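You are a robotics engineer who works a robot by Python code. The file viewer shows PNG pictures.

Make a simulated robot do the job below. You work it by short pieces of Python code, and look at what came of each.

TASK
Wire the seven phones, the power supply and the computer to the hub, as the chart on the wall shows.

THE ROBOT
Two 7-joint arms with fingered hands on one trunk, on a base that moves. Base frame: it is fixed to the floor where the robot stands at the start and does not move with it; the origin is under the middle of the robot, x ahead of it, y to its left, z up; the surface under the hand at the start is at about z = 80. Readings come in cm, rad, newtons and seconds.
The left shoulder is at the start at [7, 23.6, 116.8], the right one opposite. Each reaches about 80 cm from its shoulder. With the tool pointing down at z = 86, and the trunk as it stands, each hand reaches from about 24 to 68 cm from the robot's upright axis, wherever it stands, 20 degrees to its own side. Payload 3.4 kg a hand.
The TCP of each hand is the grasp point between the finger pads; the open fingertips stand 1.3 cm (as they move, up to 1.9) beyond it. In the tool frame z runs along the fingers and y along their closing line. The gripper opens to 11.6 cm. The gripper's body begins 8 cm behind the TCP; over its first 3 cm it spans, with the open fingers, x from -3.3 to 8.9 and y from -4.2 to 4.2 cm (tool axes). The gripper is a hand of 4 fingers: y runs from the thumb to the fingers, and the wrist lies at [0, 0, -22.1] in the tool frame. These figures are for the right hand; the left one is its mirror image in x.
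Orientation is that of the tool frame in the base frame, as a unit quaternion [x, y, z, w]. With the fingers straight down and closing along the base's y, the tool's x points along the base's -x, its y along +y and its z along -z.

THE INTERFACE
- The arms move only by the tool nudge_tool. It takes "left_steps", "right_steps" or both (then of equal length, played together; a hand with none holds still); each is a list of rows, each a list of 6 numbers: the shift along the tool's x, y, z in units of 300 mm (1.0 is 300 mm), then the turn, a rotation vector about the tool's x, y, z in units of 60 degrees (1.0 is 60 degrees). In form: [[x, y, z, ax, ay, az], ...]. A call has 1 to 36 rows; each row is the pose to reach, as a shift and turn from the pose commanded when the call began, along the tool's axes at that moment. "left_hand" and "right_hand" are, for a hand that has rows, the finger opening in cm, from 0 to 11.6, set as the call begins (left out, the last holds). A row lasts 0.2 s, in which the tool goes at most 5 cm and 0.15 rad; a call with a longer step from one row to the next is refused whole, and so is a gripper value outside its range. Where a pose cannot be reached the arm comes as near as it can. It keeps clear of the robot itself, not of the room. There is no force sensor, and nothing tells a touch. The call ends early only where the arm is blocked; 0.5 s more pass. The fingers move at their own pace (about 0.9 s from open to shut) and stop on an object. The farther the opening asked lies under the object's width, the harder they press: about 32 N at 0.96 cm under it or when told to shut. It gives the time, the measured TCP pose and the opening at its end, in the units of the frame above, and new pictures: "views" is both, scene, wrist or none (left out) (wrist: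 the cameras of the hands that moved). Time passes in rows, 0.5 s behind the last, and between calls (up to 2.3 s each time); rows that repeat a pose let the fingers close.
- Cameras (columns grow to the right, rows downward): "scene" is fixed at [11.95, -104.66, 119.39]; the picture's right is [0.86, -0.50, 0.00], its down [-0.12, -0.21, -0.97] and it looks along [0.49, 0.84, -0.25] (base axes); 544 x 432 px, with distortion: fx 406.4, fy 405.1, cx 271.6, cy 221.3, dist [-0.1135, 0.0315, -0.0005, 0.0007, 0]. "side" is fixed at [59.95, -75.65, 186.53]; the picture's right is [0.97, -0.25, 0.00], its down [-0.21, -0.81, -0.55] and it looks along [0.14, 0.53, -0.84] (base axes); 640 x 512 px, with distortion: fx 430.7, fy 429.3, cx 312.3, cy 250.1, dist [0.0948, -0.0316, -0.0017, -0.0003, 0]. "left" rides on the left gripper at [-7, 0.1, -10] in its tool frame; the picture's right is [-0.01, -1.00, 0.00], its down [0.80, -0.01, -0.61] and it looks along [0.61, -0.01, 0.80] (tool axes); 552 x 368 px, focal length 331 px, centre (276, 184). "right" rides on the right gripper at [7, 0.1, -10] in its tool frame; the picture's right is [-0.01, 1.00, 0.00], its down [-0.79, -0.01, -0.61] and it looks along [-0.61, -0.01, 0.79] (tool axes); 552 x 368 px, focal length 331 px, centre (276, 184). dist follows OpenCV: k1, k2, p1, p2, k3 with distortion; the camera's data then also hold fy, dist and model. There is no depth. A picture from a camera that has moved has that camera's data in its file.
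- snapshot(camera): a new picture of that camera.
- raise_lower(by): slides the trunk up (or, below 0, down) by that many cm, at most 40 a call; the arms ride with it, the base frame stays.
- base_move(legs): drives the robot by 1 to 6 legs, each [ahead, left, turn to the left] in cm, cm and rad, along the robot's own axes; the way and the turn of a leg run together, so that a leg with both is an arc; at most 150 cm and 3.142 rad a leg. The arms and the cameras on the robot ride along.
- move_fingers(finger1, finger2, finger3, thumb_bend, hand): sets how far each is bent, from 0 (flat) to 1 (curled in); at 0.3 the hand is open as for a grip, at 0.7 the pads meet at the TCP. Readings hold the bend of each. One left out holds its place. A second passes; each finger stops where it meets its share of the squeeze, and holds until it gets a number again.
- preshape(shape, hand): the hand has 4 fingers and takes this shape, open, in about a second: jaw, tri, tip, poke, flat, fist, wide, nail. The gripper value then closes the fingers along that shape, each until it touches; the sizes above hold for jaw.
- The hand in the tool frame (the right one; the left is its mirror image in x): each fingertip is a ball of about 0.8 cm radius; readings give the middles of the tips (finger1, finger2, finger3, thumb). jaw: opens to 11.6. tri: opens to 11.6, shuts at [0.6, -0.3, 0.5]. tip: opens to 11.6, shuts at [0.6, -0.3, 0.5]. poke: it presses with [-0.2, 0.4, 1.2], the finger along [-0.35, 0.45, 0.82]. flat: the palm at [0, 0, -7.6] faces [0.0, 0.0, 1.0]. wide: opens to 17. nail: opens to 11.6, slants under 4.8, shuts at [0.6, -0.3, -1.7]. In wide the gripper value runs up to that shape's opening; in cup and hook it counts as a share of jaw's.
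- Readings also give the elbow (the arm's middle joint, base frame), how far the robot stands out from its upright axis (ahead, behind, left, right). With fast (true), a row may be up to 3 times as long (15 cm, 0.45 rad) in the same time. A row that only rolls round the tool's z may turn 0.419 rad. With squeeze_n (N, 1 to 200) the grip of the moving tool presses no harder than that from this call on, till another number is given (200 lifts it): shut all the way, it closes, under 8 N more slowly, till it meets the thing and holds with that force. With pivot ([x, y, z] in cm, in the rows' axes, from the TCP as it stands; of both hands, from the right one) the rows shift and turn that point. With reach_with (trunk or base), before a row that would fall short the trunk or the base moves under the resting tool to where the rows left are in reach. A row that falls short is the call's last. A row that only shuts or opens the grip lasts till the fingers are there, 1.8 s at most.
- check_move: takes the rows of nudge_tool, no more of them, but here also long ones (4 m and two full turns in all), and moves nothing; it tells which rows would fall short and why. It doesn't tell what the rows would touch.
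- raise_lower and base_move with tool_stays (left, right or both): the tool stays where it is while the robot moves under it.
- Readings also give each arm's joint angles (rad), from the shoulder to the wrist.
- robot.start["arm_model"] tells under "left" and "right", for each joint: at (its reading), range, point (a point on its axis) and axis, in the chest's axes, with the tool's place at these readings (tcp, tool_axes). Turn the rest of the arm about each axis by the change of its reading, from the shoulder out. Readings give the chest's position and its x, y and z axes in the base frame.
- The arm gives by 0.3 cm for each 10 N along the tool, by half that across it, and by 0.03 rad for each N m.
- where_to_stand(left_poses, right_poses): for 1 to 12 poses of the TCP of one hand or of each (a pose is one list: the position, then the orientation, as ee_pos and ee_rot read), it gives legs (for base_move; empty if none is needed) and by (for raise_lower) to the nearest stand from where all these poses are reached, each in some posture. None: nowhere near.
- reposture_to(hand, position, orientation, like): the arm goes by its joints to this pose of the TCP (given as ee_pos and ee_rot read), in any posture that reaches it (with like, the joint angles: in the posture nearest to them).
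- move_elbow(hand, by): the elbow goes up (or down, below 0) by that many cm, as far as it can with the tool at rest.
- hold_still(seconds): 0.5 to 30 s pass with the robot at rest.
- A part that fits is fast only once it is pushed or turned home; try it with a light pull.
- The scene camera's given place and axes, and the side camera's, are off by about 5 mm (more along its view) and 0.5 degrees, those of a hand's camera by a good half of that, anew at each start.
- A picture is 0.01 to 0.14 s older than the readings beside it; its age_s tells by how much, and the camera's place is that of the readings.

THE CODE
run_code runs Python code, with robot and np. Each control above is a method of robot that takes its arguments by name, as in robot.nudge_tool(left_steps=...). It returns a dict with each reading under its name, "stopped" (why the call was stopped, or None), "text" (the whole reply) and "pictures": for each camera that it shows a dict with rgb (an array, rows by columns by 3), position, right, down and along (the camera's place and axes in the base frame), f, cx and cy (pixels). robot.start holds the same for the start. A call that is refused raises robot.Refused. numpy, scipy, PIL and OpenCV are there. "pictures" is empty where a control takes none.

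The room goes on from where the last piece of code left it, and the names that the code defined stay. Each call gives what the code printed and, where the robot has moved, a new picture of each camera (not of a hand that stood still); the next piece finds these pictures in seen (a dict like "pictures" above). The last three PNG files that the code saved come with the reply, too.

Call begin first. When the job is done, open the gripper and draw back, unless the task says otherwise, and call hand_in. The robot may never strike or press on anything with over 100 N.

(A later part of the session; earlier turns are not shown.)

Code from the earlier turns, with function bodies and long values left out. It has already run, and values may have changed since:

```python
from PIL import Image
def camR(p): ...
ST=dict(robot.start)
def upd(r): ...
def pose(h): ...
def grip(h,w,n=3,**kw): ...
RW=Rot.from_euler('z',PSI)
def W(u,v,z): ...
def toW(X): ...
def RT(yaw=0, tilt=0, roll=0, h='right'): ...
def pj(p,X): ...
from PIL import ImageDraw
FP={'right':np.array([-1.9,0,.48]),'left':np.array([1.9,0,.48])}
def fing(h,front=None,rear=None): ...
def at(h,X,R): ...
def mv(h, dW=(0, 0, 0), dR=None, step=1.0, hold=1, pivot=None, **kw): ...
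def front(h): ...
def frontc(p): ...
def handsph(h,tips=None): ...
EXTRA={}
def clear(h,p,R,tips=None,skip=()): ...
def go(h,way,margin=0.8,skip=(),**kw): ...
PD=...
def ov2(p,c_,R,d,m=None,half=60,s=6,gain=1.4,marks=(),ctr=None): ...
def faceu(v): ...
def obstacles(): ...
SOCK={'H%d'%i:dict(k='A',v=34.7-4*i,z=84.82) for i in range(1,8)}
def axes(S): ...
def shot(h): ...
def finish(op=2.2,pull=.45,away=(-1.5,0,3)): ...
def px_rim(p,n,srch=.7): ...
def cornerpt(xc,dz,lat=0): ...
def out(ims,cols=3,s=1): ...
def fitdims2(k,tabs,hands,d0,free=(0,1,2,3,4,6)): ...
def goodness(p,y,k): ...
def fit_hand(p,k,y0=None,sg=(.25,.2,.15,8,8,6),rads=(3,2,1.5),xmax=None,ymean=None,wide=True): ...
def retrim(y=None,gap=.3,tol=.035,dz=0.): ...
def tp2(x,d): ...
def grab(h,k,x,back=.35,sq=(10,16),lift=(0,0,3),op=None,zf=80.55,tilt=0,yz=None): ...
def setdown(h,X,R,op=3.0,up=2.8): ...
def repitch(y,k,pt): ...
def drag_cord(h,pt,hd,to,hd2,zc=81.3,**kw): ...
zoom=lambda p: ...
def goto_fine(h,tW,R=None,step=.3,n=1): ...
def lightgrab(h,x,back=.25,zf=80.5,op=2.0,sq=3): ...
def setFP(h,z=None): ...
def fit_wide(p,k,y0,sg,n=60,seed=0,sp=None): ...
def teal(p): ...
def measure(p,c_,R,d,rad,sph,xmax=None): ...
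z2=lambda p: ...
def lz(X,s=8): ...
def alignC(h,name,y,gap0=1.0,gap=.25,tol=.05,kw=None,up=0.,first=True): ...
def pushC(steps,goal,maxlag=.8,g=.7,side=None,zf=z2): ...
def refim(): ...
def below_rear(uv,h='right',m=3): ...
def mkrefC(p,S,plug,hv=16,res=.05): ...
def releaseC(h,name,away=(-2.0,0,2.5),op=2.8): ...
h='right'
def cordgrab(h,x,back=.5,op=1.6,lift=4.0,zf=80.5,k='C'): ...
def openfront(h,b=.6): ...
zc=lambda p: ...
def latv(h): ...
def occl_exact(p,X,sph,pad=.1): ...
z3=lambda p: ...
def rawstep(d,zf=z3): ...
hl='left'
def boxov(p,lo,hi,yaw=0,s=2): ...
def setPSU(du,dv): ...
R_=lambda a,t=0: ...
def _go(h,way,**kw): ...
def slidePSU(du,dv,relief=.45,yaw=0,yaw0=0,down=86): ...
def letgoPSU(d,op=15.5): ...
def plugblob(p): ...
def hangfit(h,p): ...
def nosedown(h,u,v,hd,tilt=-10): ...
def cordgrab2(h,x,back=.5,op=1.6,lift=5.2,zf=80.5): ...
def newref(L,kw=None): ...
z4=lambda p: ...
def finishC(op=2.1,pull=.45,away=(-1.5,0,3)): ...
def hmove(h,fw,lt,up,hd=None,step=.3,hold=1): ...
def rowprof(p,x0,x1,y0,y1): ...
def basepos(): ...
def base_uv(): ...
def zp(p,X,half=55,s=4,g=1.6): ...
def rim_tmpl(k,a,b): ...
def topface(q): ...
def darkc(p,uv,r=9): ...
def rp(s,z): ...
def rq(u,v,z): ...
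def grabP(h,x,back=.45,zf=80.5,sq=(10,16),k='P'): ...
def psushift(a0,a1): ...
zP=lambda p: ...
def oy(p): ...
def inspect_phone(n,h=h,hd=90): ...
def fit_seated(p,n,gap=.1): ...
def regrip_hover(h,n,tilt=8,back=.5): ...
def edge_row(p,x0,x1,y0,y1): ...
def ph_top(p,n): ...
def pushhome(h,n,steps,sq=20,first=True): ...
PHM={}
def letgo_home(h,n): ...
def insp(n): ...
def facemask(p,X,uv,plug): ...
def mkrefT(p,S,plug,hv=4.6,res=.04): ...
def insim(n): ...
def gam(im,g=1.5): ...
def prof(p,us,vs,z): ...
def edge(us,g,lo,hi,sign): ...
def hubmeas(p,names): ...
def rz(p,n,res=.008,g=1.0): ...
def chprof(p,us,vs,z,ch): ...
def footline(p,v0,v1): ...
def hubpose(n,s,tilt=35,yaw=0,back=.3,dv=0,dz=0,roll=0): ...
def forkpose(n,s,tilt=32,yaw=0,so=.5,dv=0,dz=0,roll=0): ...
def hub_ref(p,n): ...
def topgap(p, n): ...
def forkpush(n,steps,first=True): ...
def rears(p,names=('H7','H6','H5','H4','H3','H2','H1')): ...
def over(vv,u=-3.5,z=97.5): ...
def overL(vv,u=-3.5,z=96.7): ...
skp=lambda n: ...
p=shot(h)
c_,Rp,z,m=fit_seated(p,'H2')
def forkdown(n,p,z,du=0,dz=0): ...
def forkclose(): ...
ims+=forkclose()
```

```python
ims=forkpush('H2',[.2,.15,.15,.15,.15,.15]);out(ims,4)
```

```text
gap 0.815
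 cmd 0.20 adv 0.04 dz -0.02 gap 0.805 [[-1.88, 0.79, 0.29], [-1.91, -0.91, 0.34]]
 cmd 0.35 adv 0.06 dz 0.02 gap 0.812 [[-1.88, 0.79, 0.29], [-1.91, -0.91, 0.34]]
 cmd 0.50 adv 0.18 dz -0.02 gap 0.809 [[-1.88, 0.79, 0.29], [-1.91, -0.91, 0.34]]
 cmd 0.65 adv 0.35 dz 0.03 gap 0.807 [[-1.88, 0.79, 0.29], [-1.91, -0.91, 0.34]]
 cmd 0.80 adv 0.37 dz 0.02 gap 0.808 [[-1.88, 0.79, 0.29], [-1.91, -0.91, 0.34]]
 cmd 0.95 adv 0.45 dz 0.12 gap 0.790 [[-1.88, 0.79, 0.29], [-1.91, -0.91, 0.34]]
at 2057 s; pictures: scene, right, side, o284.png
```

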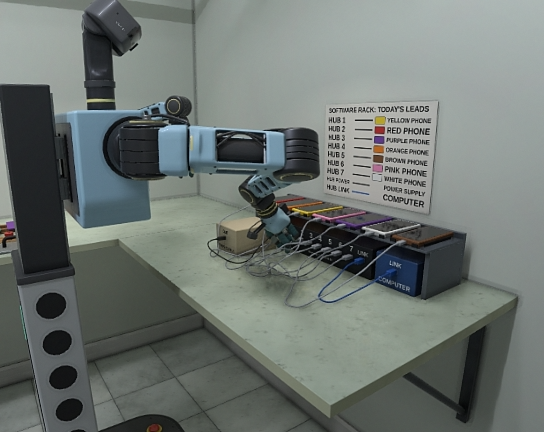

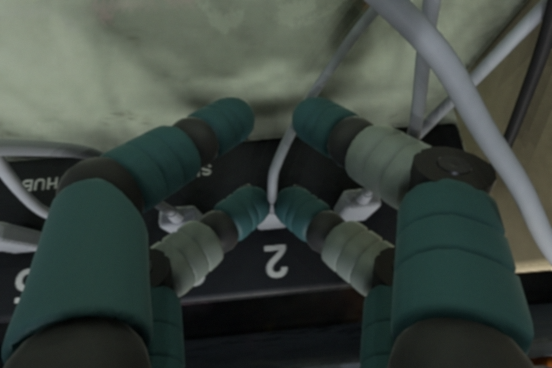

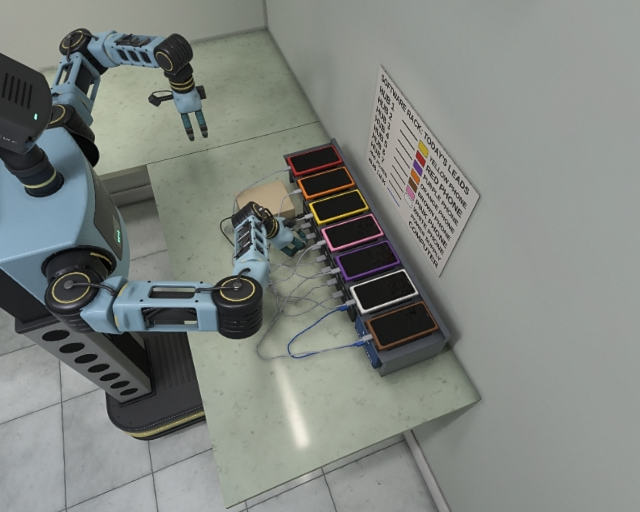

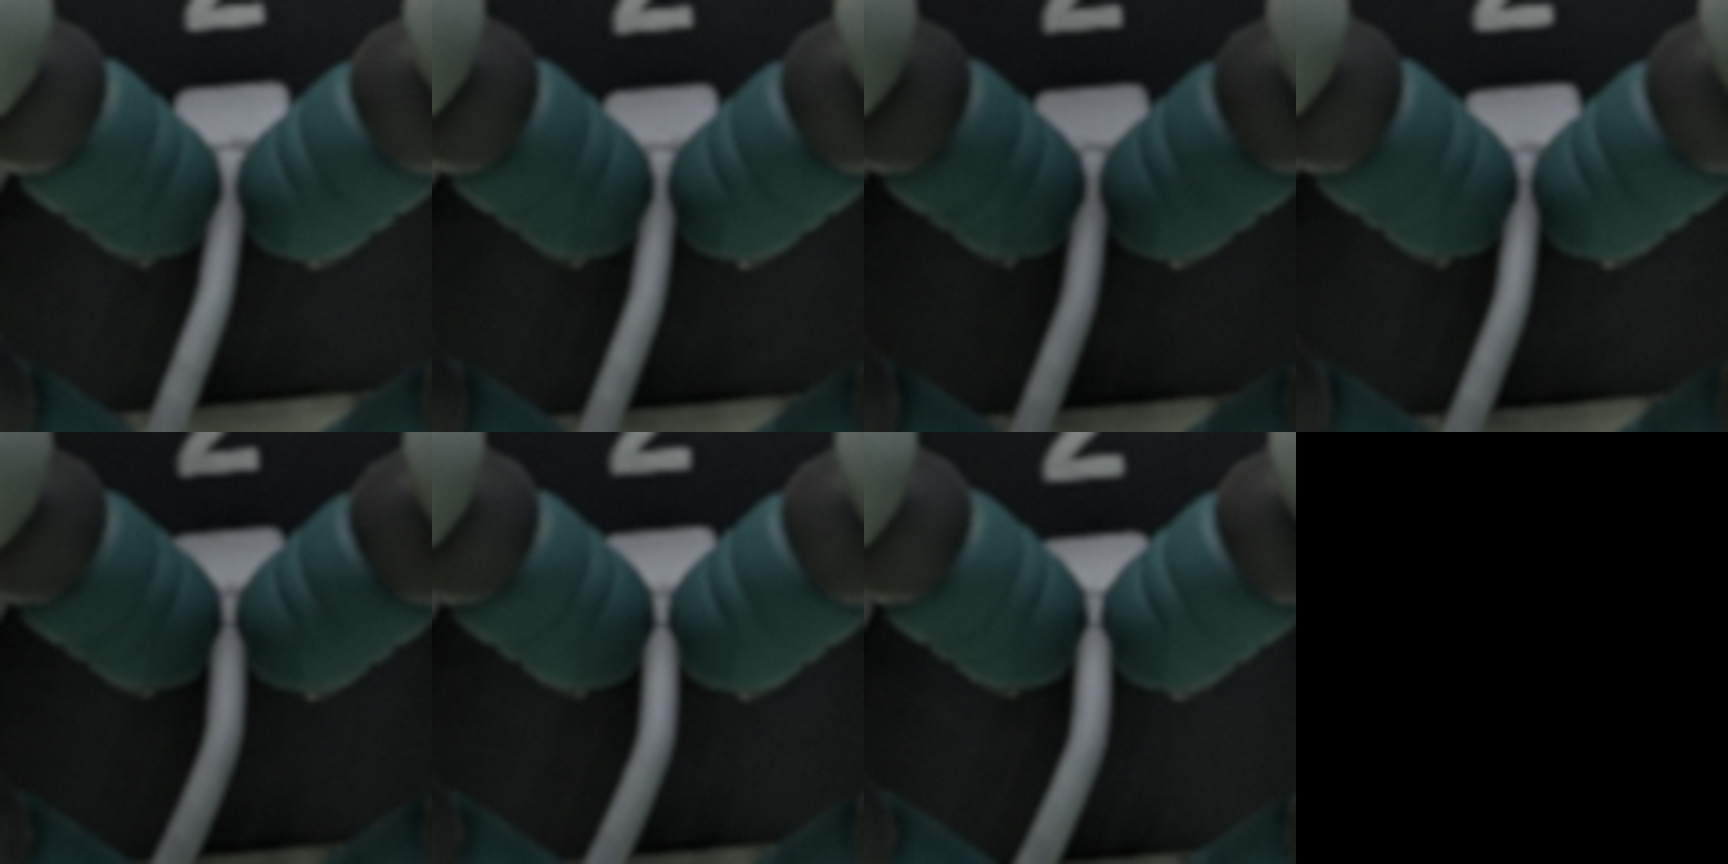

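```python
ims=forkpush('H2',[.1,.1],first=False)
def forkoff(n,op=1.3):
    S=SOCK[n];en=RW.inv().apply(axes(S)[0]);mv(h,-en*max(0,PHM['cmd']-PHM['adv']),step=.3,hold=0);grip(h,op,3,squeeze_n=8)
    p=shot(h);print(' after: gap %.3f'%topgap(p,n),ST[h+'_fingertips']);return [zc(p)]
ims+=forkoff('H2')
go(h,[forkpose('H2',2.8,35,roll=5,dv=.2)],step=.7,hold=1,quiet=True,margin=.1,skip=('plug_H2',));p=shot(h);out(ims+[p['rgb']],4)
```

```text
cmd 1.05 adv 0.47 dz 0.13 gap 0.788 [[-1.88, 0.79, 0.29], [-1.91, -0.91, 0.34]]
 cmd 1.15 adv 0.49 dz 0.14 gap 0.787 [[-1.88, 0.79, 0.29], [-1.91, -0.91, 0.34]]
 after: gap 0.797 [[1.9, 1.43, 0.4], [-1.86, 1.67, 0.5], [-1.9, -1.42, 0.31], [1.88, -1.44, 0.47]]
at 2061 s; pictures: scene, right, side, o285.png
```

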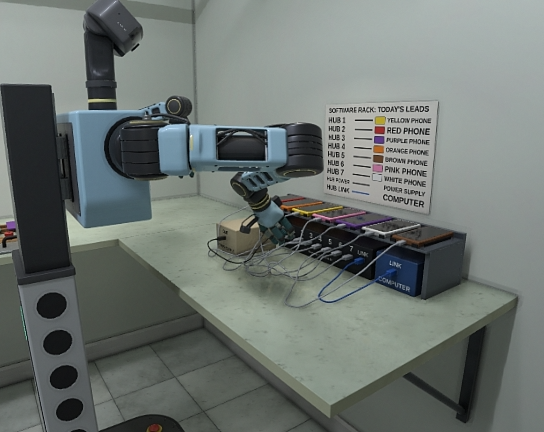

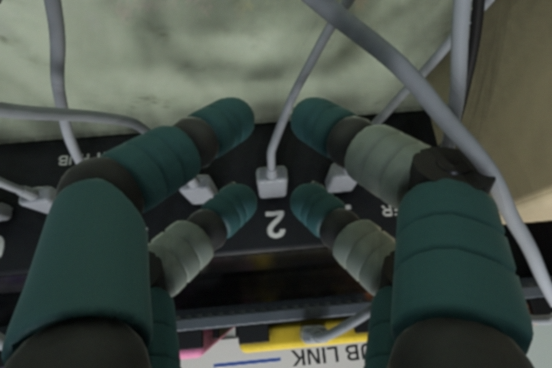

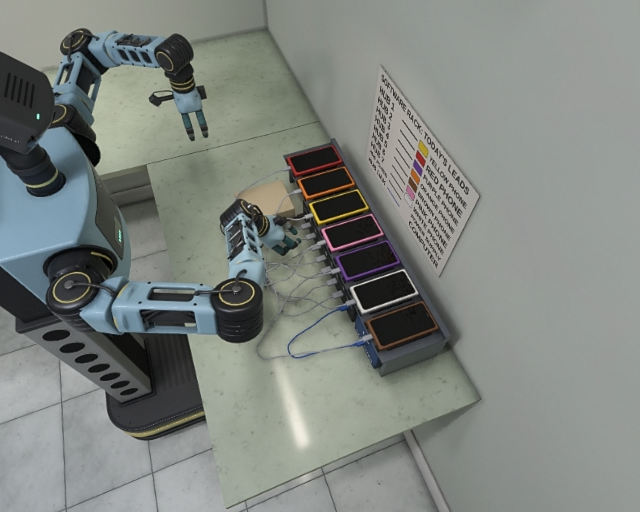

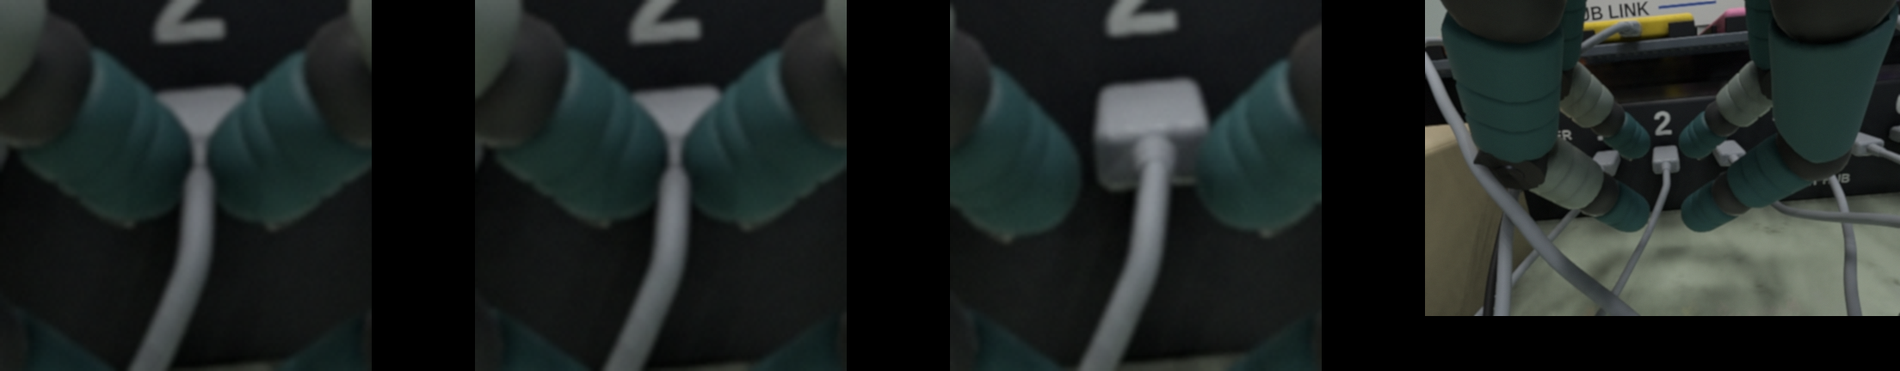

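```python
def allclear(P,R,tips=None):
    S_=handsph(h,tips);X=toW(P+R.apply(S_[:,:3]));o={}
    for k,(lo,hi) in obstacles().items():
        q=np.maximum(np.array(lo)-X,X-np.array(hi));d=np.linalg.norm(np.maximum(q,0),axis=1)+np.minimum(q.max(1),0)-S_[:,3]
        if d.min()<2.5:o[k]=round(float(d.min()),2)
    return o
for kw in(dict(roll=10,yaw=10),dict(roll=15,yaw=15),dict(roll=20,yaw=10),dict(roll=20,yaw=15),dict(roll=10,yaw=20),dict(roll=25,yaw=5),dict(roll=15,yaw=20)):
    for t in (30,38):
        print(kw,t,allclear(*forkpose('H1',0,t,so=0,**kw)),allclear(*forkpose('H1',2.5,t,so=0.4,**kw)).get('psu'))
```

```text
{'roll': 10, 'yaw': 10} 30 {'table': 1.89, 'psu': -0.04, 'plug_H3': 2.11, 'plug_H2': 0.2, 'plug_H1': 0.03, 'plug_HP': 1.14} 0.83
{'roll': 10, 'yaw': 10} 38 {'table': 1.46, 'psu': -0.15, 'plug_H3': 2.2, 'plug_H2': 0.32, 'plug_H1': 0.04, 'plug_HP': 1.2} 0.53
{'roll': 15, 'yaw': 15} 30 {'table': 1.8, 'hub2': 2.49, 'psu': 0.68, 'plug_H3': 1.34, 'plug_H2': -0.12, 'plug_H1': -0.07, 'plug_HP': 1.28} 1.92
{'roll': 15, 'yaw': 15} 38 {'table': 1.38, 'psu': 0.58, 'plug_H3': 1.41, 'plug_H2': 0.02, 'plug_H1': -0.06, 'plug_HP': 1.27} 1.56
{'roll': 20, 'yaw': 10} 30 {'table': 1.74, 'psu': 0.5, 'plug_H3': 1.29, 'plug_H2': 0.08, 'plug_H1': 0.01, 'plug_HP': 1.25} 1.88
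{'roll': 20, 'yaw': 10} 38 {'table': 1.33, 'psu': 0.28, 'plug_H3': 1.54, 'plug_H2': 0.25, 'plug_H1': 0.02, 'plug_HP': 1.25} 1.31
{'roll': 20, 'yaw': 15} 30 {'table': 1.74, 'hub2': 2.49, 'psu': 1.04, 'plug_H3': 0.9, 'plug_H2': -0.16, 'plug_H1': -0.09, 'plug_HP': 1.31} 2.43
{'roll': 20, 'yaw': 15} 38 {'table': 1.33, 'psu': 0.83, 'plug_H3': 1.07, 'plug_H2': 0.0, 'plug_H1': -0.08, 'plug_HP': 1.3} 1.96
{'roll': 10, 'yaw': 20} 30 {'table': 1.89, 'hub2': 2.36, 'psu': 0.43, 'plug_H3': 1.62, 'plug_H2': -0.19, 'plug_H1': -0.15, 'plug_HP': 1.34, 'plug_yellow': 2.25} 2.05
{'roll': 10, 'yaw': 20} 38 {'table': 1.46, 'hub2': 2.38, 'psu': 0.44, 'plug_H3': 1.5, 'plug_H2': -0.13, 'plug_H1': -0.14, 'plug_HP': 1.33} 1.92
{'roll': 25, 'yaw': 5} 30 {'table': 1.68, 'psu': 0.28, 'plug_H3': 1.47, 'plug_H2': 0.33, 'plug_H1': 0.08, 'plug_HP': 1.26} 1.89
{'roll': 25, 'yaw': 5} 38 {'table': 1.29, 'psu': -0.02, 'plug_H3': 1.88, 'plug_H2': 0.5, 'plug_H1': 0.09, 'plug_HP': 1.26} 1.15
{'roll': 15, 'yaw': 20} 30 {'table': 1.8, 'hub2': 2.35, 'psu': 0.91, 'plug_H3': 1.11, 'plug_H2': -0.33, 'plug_H1': -0.16, 'plug_HP': 1.35, 'plug_yellow': 2.3} None
{'roll': 15, 'yaw': 20} 38 {'table': 1.38, 'hub2': 2.38, 'psu': 0.87, 'plug_H3': 1.05, 'plug_H2': -0.22, 'plug_H1': -0.15, 'plug_HP': 1.35} 2.25
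at 2061 s; pictures: none, as the robot has not moved
```

```python
def boxov(p,lo,hi,s=2):
    im=Image.fromarray(gam(p['rgb'],1.3)).resize((552*s,368*s),Image.BICUBIC);d=ImageDraw.Draw(im)
    import itertools
    C=[np.array(c) for c in itertools.product(*zip(lo,hi))]
    for a in C:
        for b in C:
            if (a!=b).sum()==1 and (b-a).sum()>0:
                for t in np.linspace(0,1,40):
                    X=W(*(a+(b-a)*t))
                    if ((X-p['position'])@np.array(camR(p))[2])>1:
                        q=(pj(p,X)+.5)*s;d.ellipse([q[0]-1,q[1]-1,q[0]+1,q[1]+1],fill=(255,0,0))
    return np.array(im)
ims=[boxov(p,*obstacles()['psu'])]
K1=dict(roll=22,yaw=11)
go(h,[forkpose('H1',3.0,35,dv=-.8,**K1)],step=.7,hold=2,quiet=True,margin=.3);p=shot(h)
ims.append(boxov(p,*obstacles()['psu']));out(ims,2)
```

```text
at 2063 s; pictures: scene, right, side, o286.png
```

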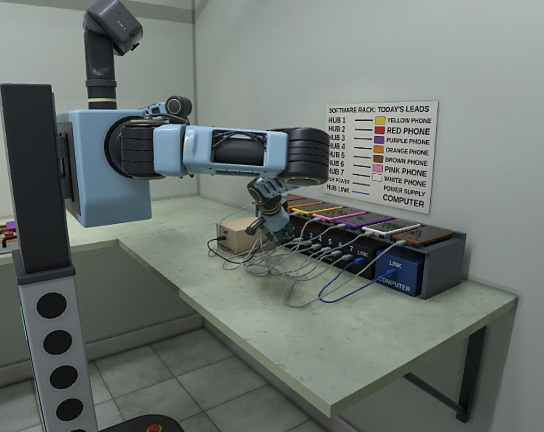

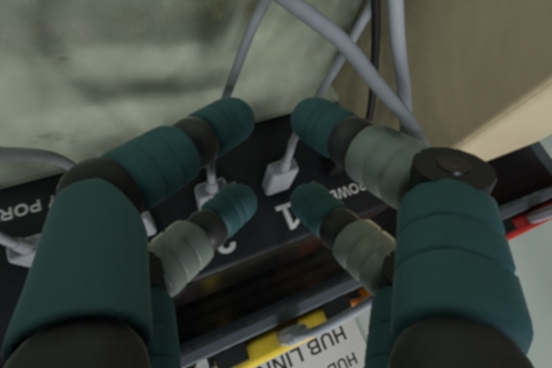

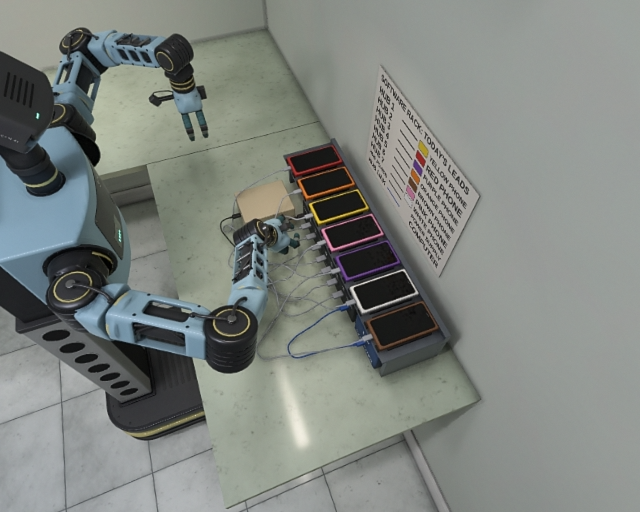

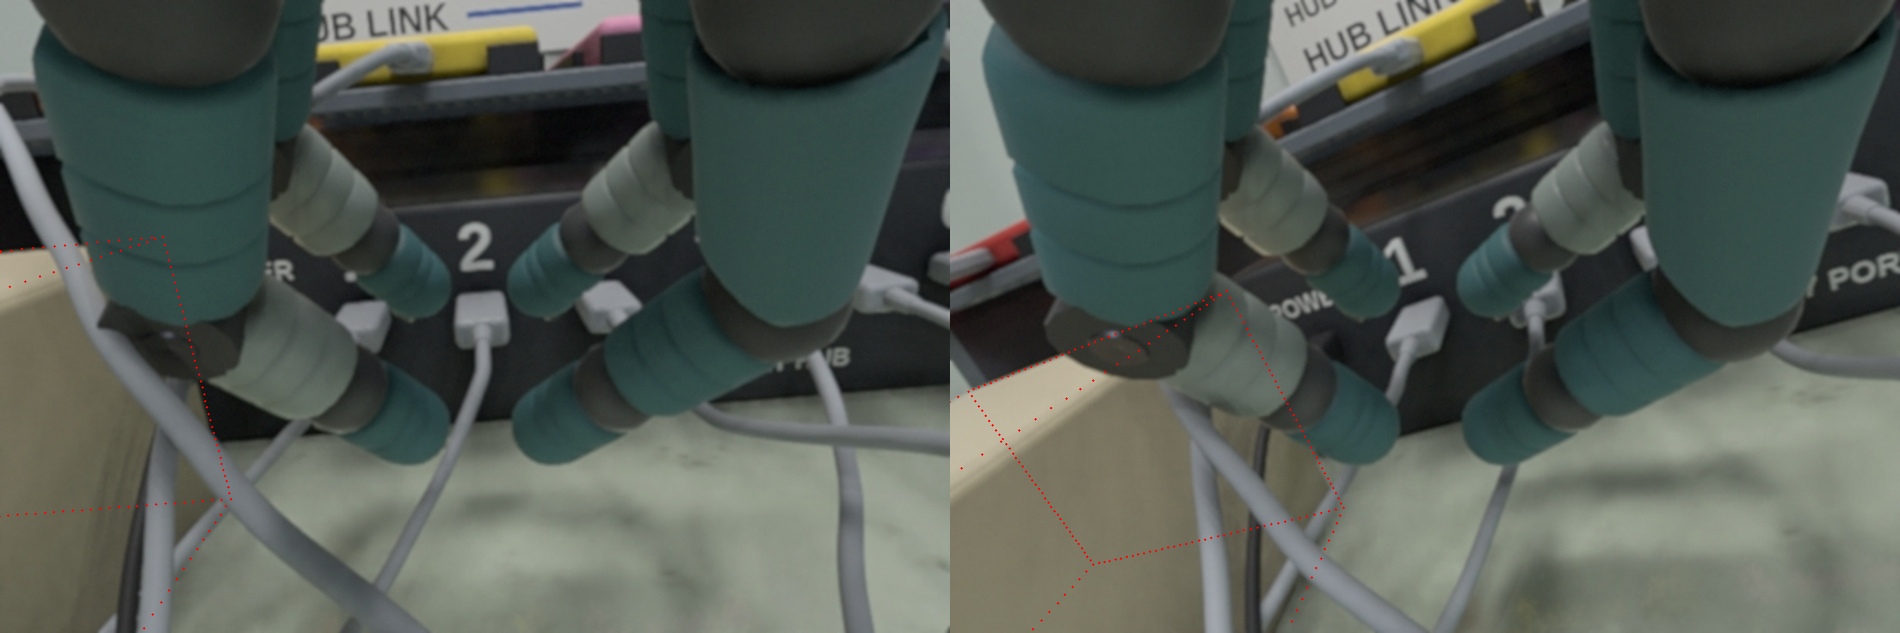

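```python
c_,Rp,z,m=fit_seated(p,'H1');print(z.round(2),len(m[0]),front(h),frontc(p));im0=ov2(p,c_,Rp,PD['A'],m,50,4.3)
ims=forkdown('H1',p,z,du=-.05);print(allclear(*pose(h)));ims+=forkclose();out([im0]+ims,4)
```

```text
[-0.07 -0.07  0.11] 93 [-6.553 28.384 87.206] [-6.613 28.526 87.24 ]
[-4.75 30.63 84.9 ] [-4.745 30.834 84.721] [[1.88, 1.55, 0.45], [-1.92, 1.37, 0.41], [-1.9, -1.42, 0.31], [1.88, -1.44, 0.47]]
{'table': 1.53, 'psu': 0.41, 'plug_H3': 1.54, 'plug_H2': 0.43, 'plug_H1': 0.13, 'plug_HP': 1.47}
[[1.9, 1.4, 0.41], [-1.91, 0.68, 0.29], [-1.91, -0.89, 0.2], [1.88, -1.44, 0.47]]
at 2068 s; pictures: scene, right, side, o287.png
```

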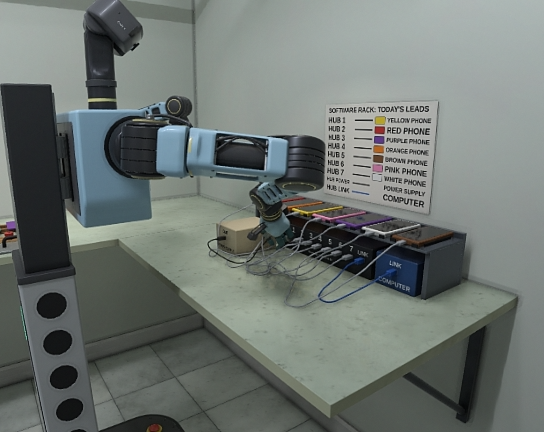

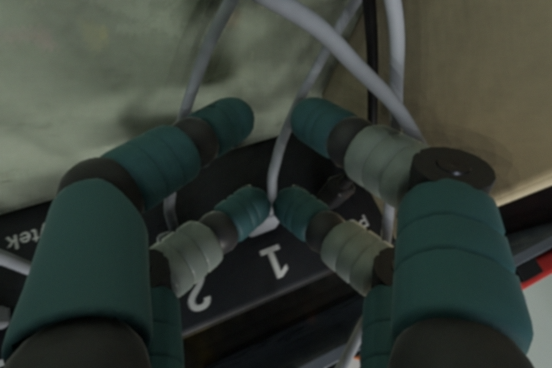

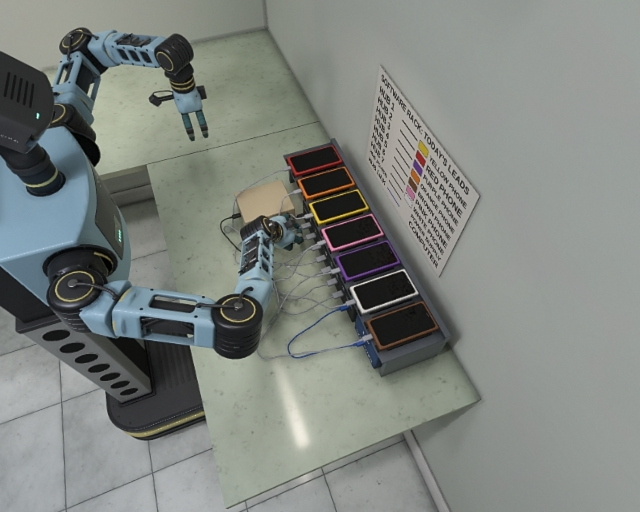

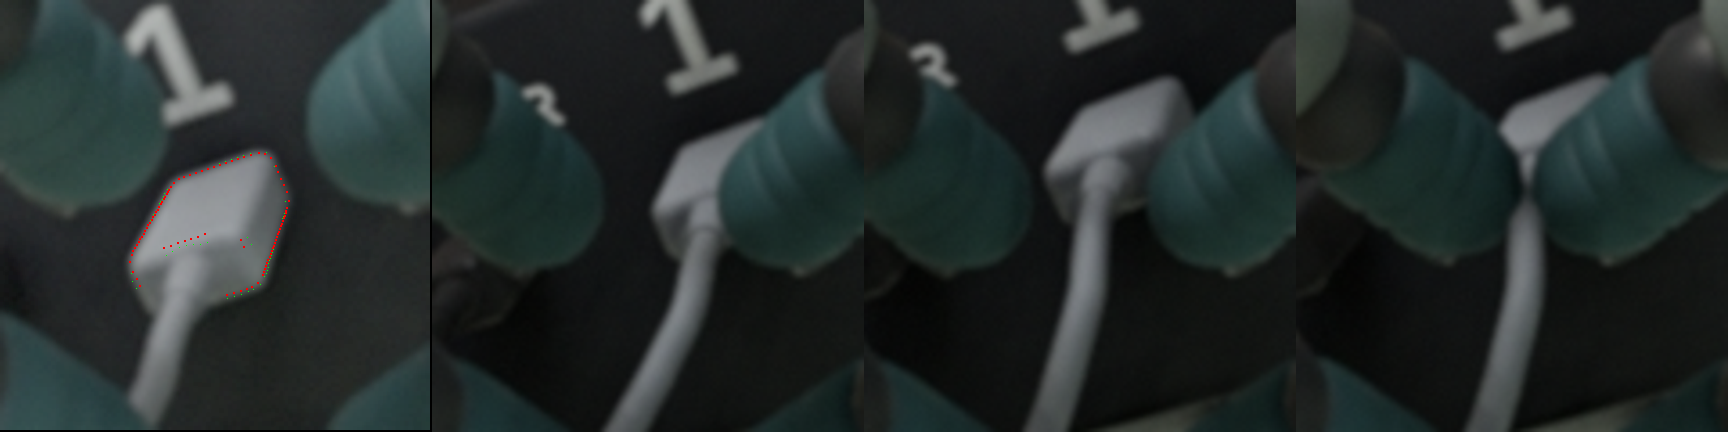

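```python
ims=forkpush('H1',[.2,.2,.15,.15,.15,.15,.12]);out(ims,4)
```

```text
gap 0.762
 cmd 0.20 adv 0.04 dz 0.05 gap 0.761 [[-1.91, 0.68, 0.29], [-1.91, -0.89, 0.2]]
 cmd 0.40 adv 0.17 dz 0.18 gap 0.761 [[-1.91, 0.68, 0.29], [-1.91, -0.89, 0.2]]
 cmd 0.55 adv 0.21 dz 0.19 gap 0.759 [[-1.91, 0.68, 0.29], [-1.91, -0.89, 0.2]]
 cmd 0.70 adv 0.18 dz 0.05 gap 0.761 [[-1.91, 0.68, 0.29], [-1.91, -0.89, 0.2]]
 cmd 0.85 adv 0.40 dz 0.07 gap 0.760 [[-1.91, 0.68, 0.29], [-1.91, -0.89, 0.2]]
 cmd 1.00 adv 0.45 dz 0.07 gap 0.756 [[-1.91, 0.68, 0.29], [-1.91, -0.89, 0.2]]
 cmd 1.12 adv 0.40 dz 0.08 gap 0.755 [[-1.91, 0.68, 0.29], [-1.91, -0.89, 0.13]]
at 2072 s; pictures: scene, right, side, o288.png
```

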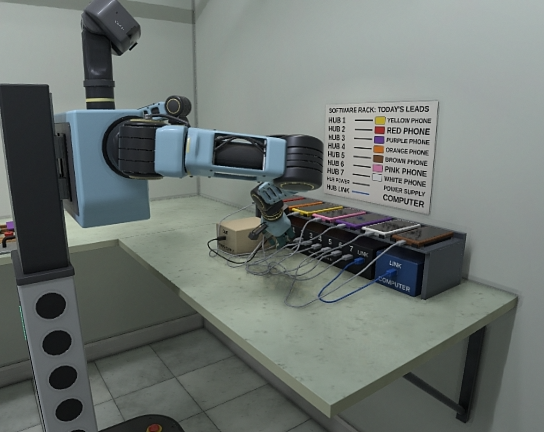

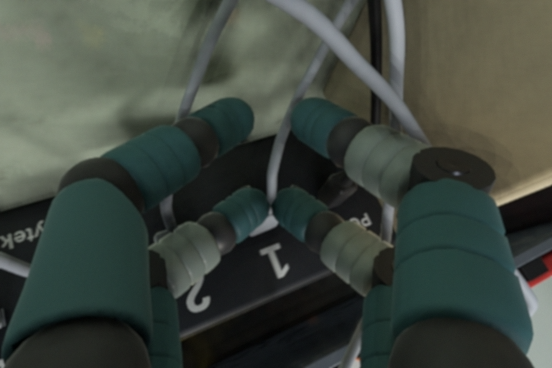

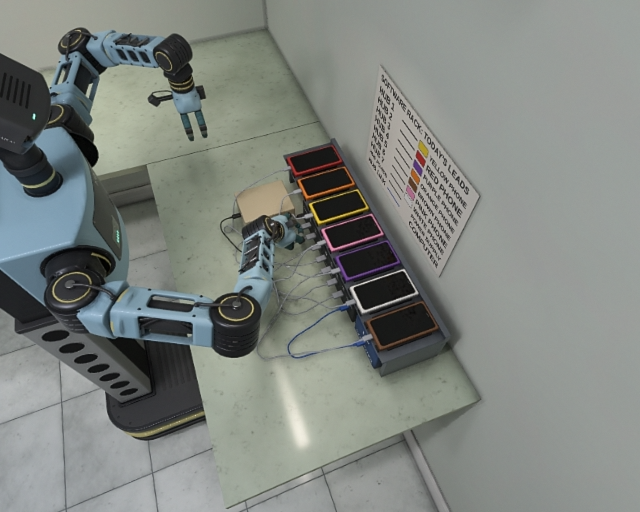

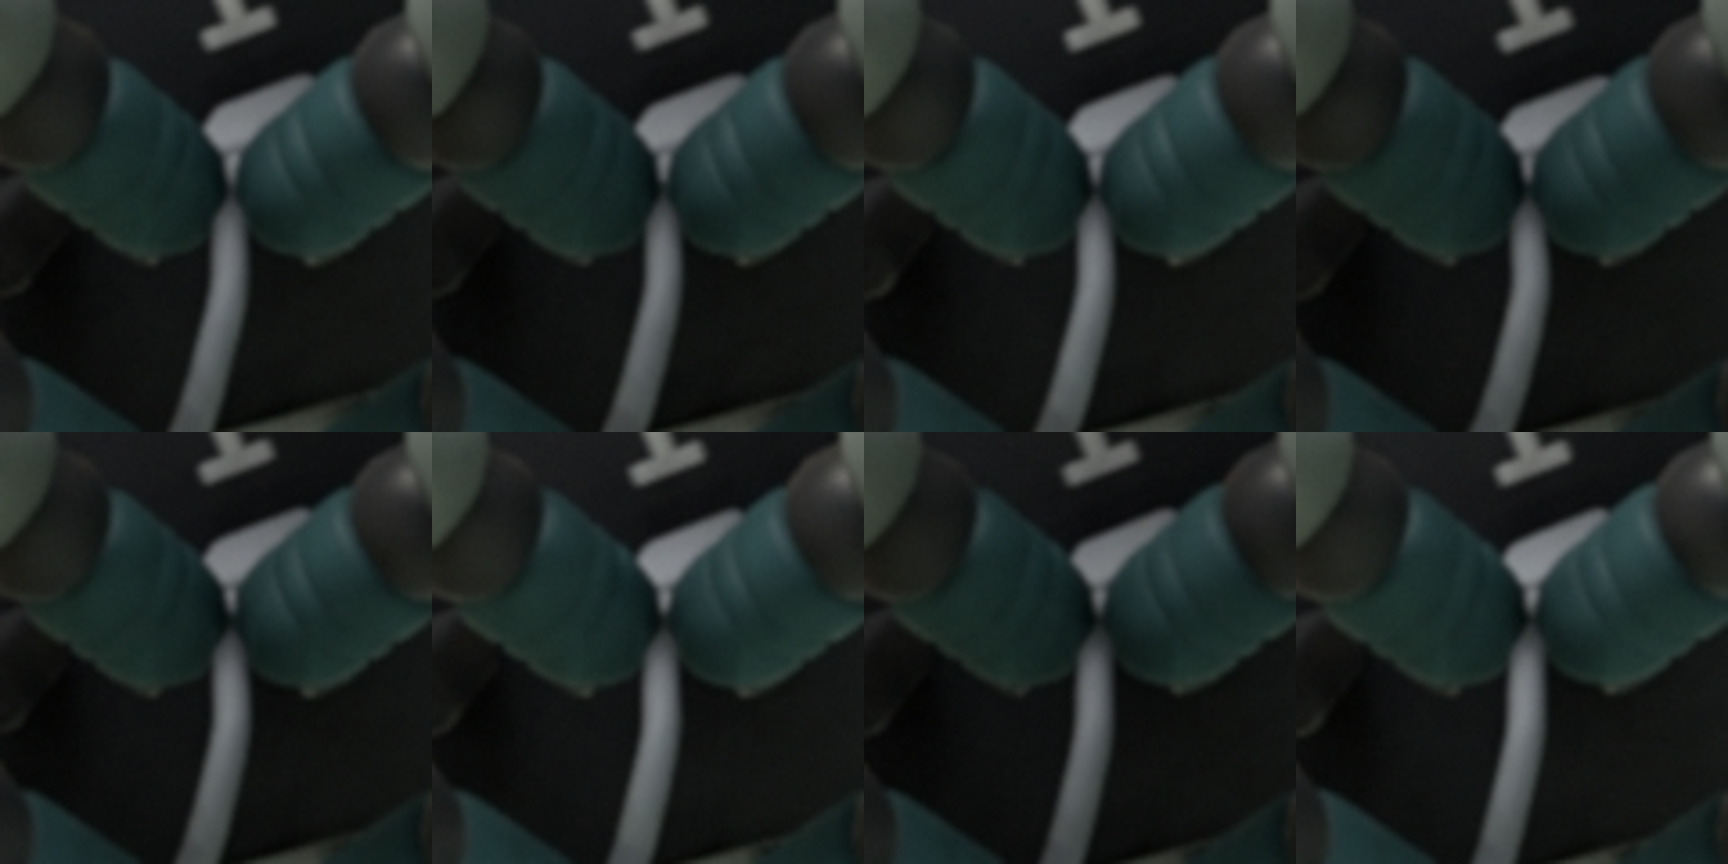

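```python
PHM['adv']=.25;ims=forkoff('H1')
go(h,[forkpose('H1',3.0,35,dv=-.8,**K1)],step=.7,hold=0,quiet=True,margin=.1,skip=('plug_H1',));ims=[shot(h)['rgb']]
go(h,[forkpose('H2',3.0,35,roll=5)],step=.8,hold=0,quiet=True,margin=.3);ims.append(shot(h)['rgb'])
go(h,[forkpose('H3',3.0,35,dv=.5)],step=.8,hold=1,quiet=True,margin=.3);ims.append(shot(h)['rgb']);out(ims,3,1.15)
```

```text
after: gap 0.765 [[1.9, 1.4, 0.41], [-1.93, 1.71, 0.59], [-1.95, -1.6, 0.54], [1.88, -1.44, 0.47]]
at 2079 s; pictures: scene, right, side, o289.png
```

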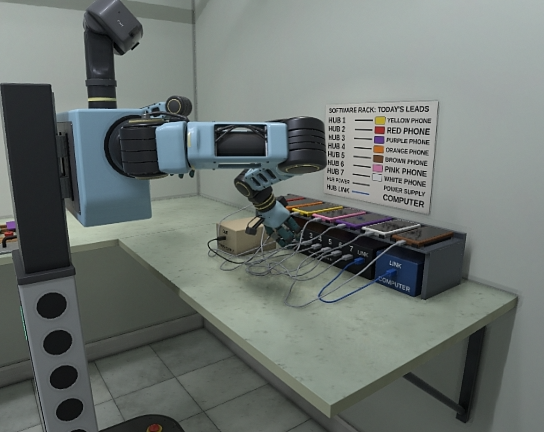

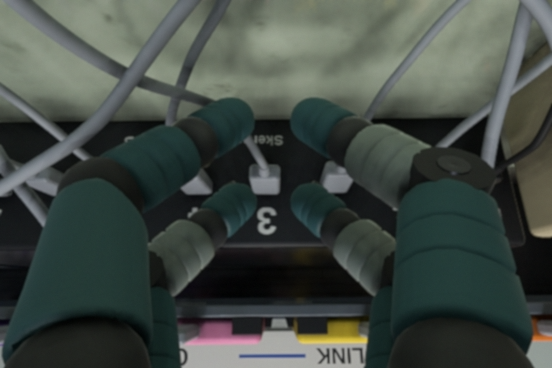

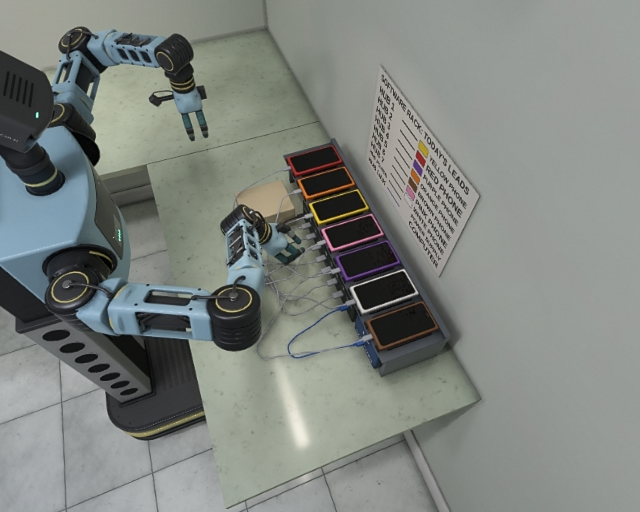

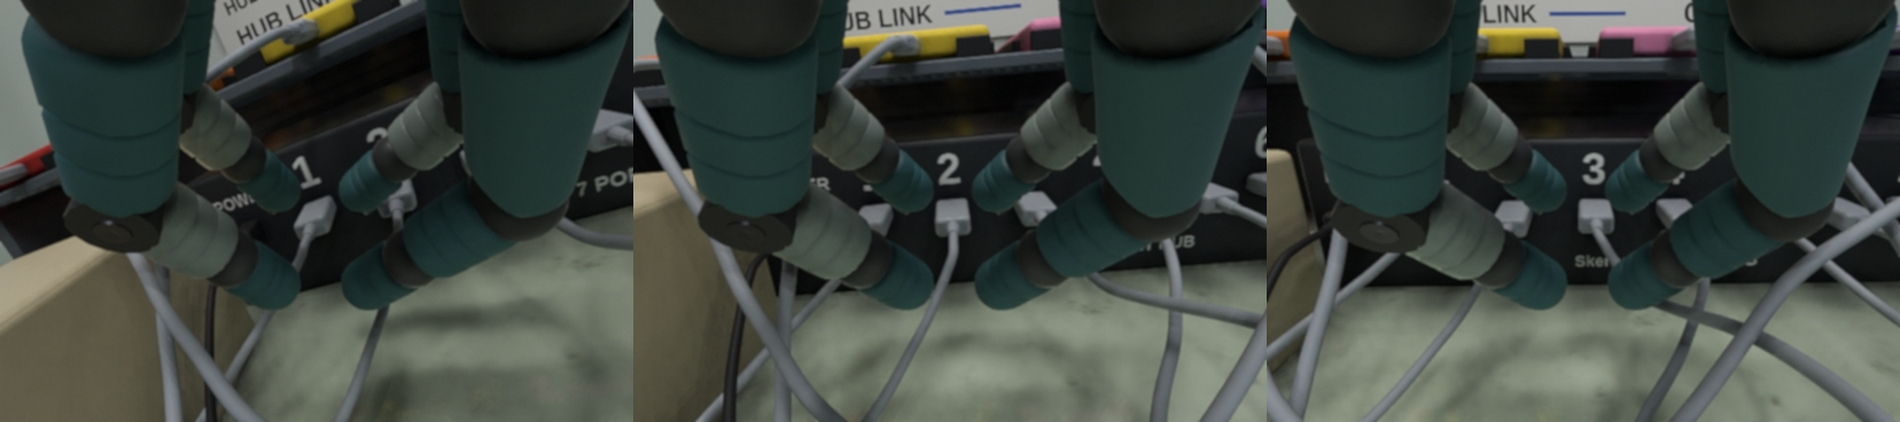

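```python
K4=dict(roll=-8)
go(h,[forkpose('H4',2.8,35,**K4)],step=.8,hold=2,quiet=True,margin=.3);p=shot(h)
c_,Rp,z,m=fit_seated(p,'H4');print(z.round(2),len(m[0]),front(h),frontc(p))
out([p['rgb'],ov2(p,c_,Rp,PD['A'],m,50,3.6)],2,1.5)
```

```text
[-0.05 -0.01  0.03] 92 [-6.592 19.032 87.209] [-6.455 19.029 87.131]
at 2080 s; pictures: scene, right, side, o290.png
```

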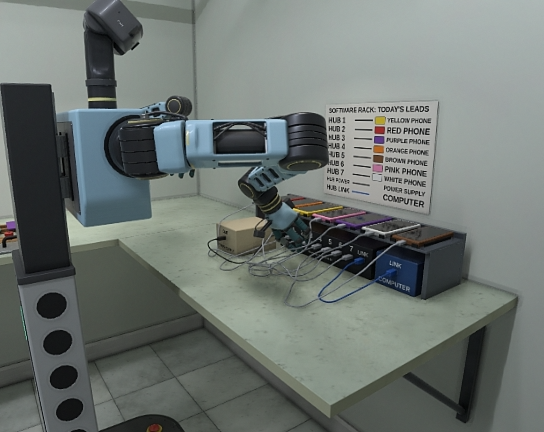

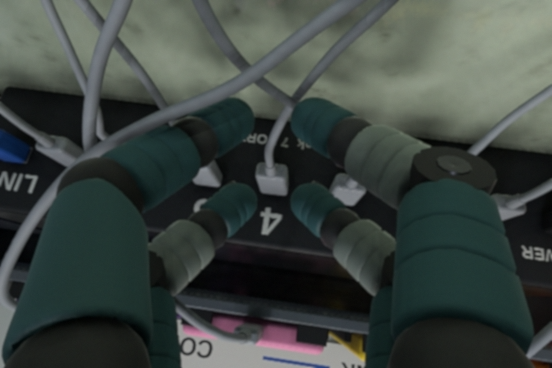

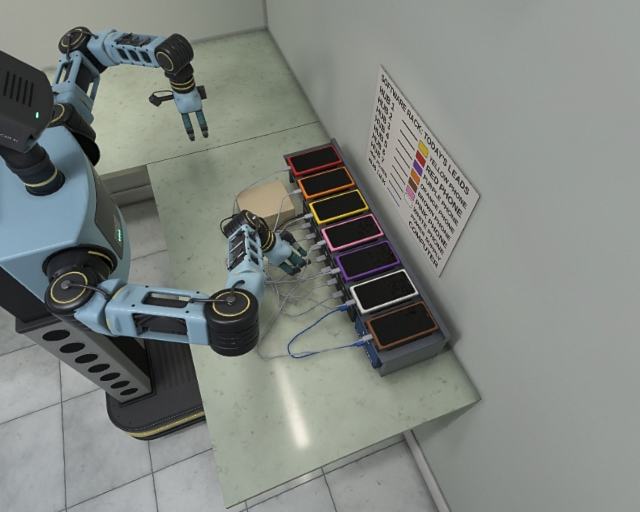

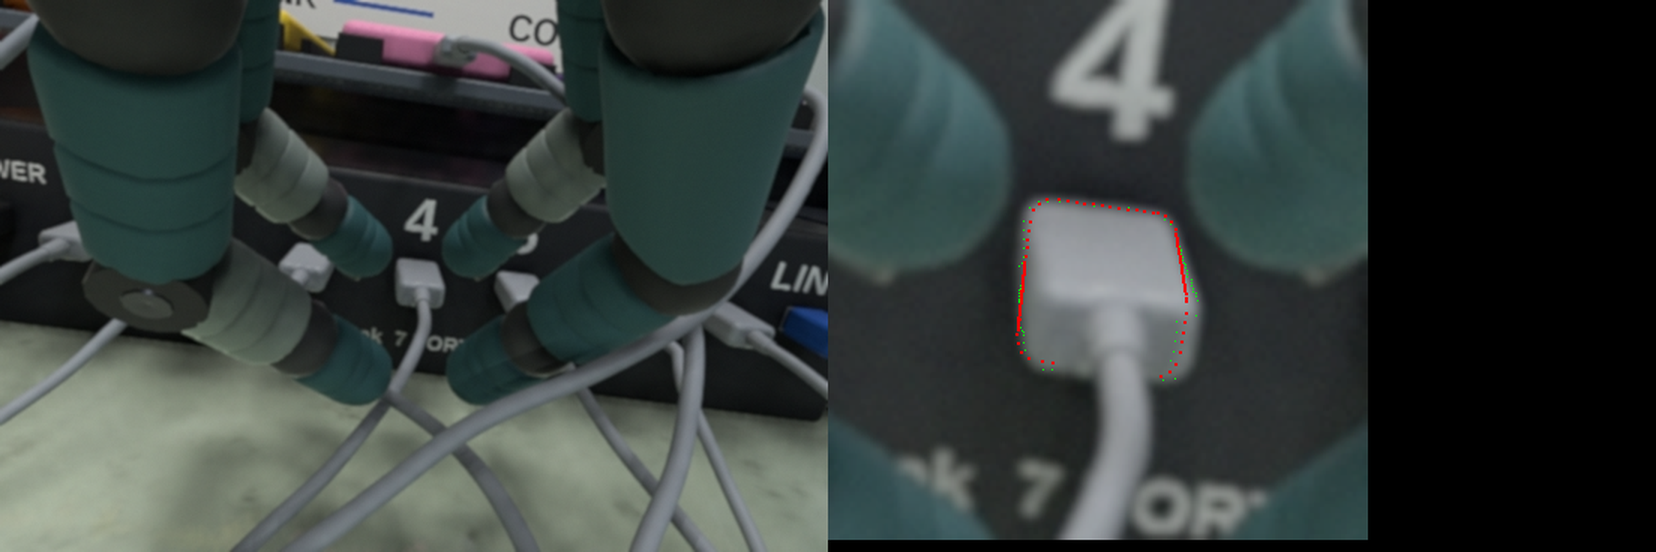

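```python
z[1]-=.08
ims=forkdown('H4',p,z,dz=.05);print(allclear(*pose(h)));ims+=forkclose()
ims+=forkpush('H4',[.2,.2,.15,.15,.15,.15,.12])[1:];out(ims,5)
```

```text
[-4.61 18.61 84.89] [-4.704 18.455 84.984] [[1.9, 1.4, 0.41], [-1.89, 1.45, 0.52], [-1.88, -1.47, 0.44], [1.88, -1.44, 0.47]]
{'table': 1.78, 'plug_H5': 1.17, 'plug_H4': 0.43, 'plug_H3': 1.15}
[[1.87, 1.51, 0.36], [-1.9, 0.92, 0.18], [-1.88, -0.76, 0.23], [1.88, -1.44, 0.47]]
 gap 1.088
 cmd 0.20 adv 0.12 dz 0.05 gap 1.078 [[-1.9, 0.92, 0.18], [-1.88, -0.76, 0.23]]
 cmd 0.40 adv 0.16 dz 0.02 gap 1.081 [[-1.9, 0.92, 0.18], [-1.88, -0.76, 0.23]]
 cmd 0.55 adv 0.28 dz 0.05 gap 1.085 [[-1.9, 0.92, 0.18], [-1.88, -0.76, 0.23]]
 cmd 0.70 adv 0.36 dz -0.03 gap 1.091 [[-1.9, 0.92, 0.18], [-1.88, -0.76, 0.23]]
 cmd 0.85 adv 0.44 dz 0.00 gap 1.090 [[-1.9, 0.92, 0.18], [-1.88, -0.76, 0.23]]
 cmd 1.00 adv 0.44 dz -0.00 gap 1.090 [[-1.9, 0.92, 0.18], [-1.88, -0.76, 0.23]]
 cmd 1.12 adv 0.56 dz 0.00 gap 1.069 [[-1.91, 0.8, 0.12], [-1.87, -0.75, 0.05]]
at 2088 s; pictures: scene, right, side, o291.png
```

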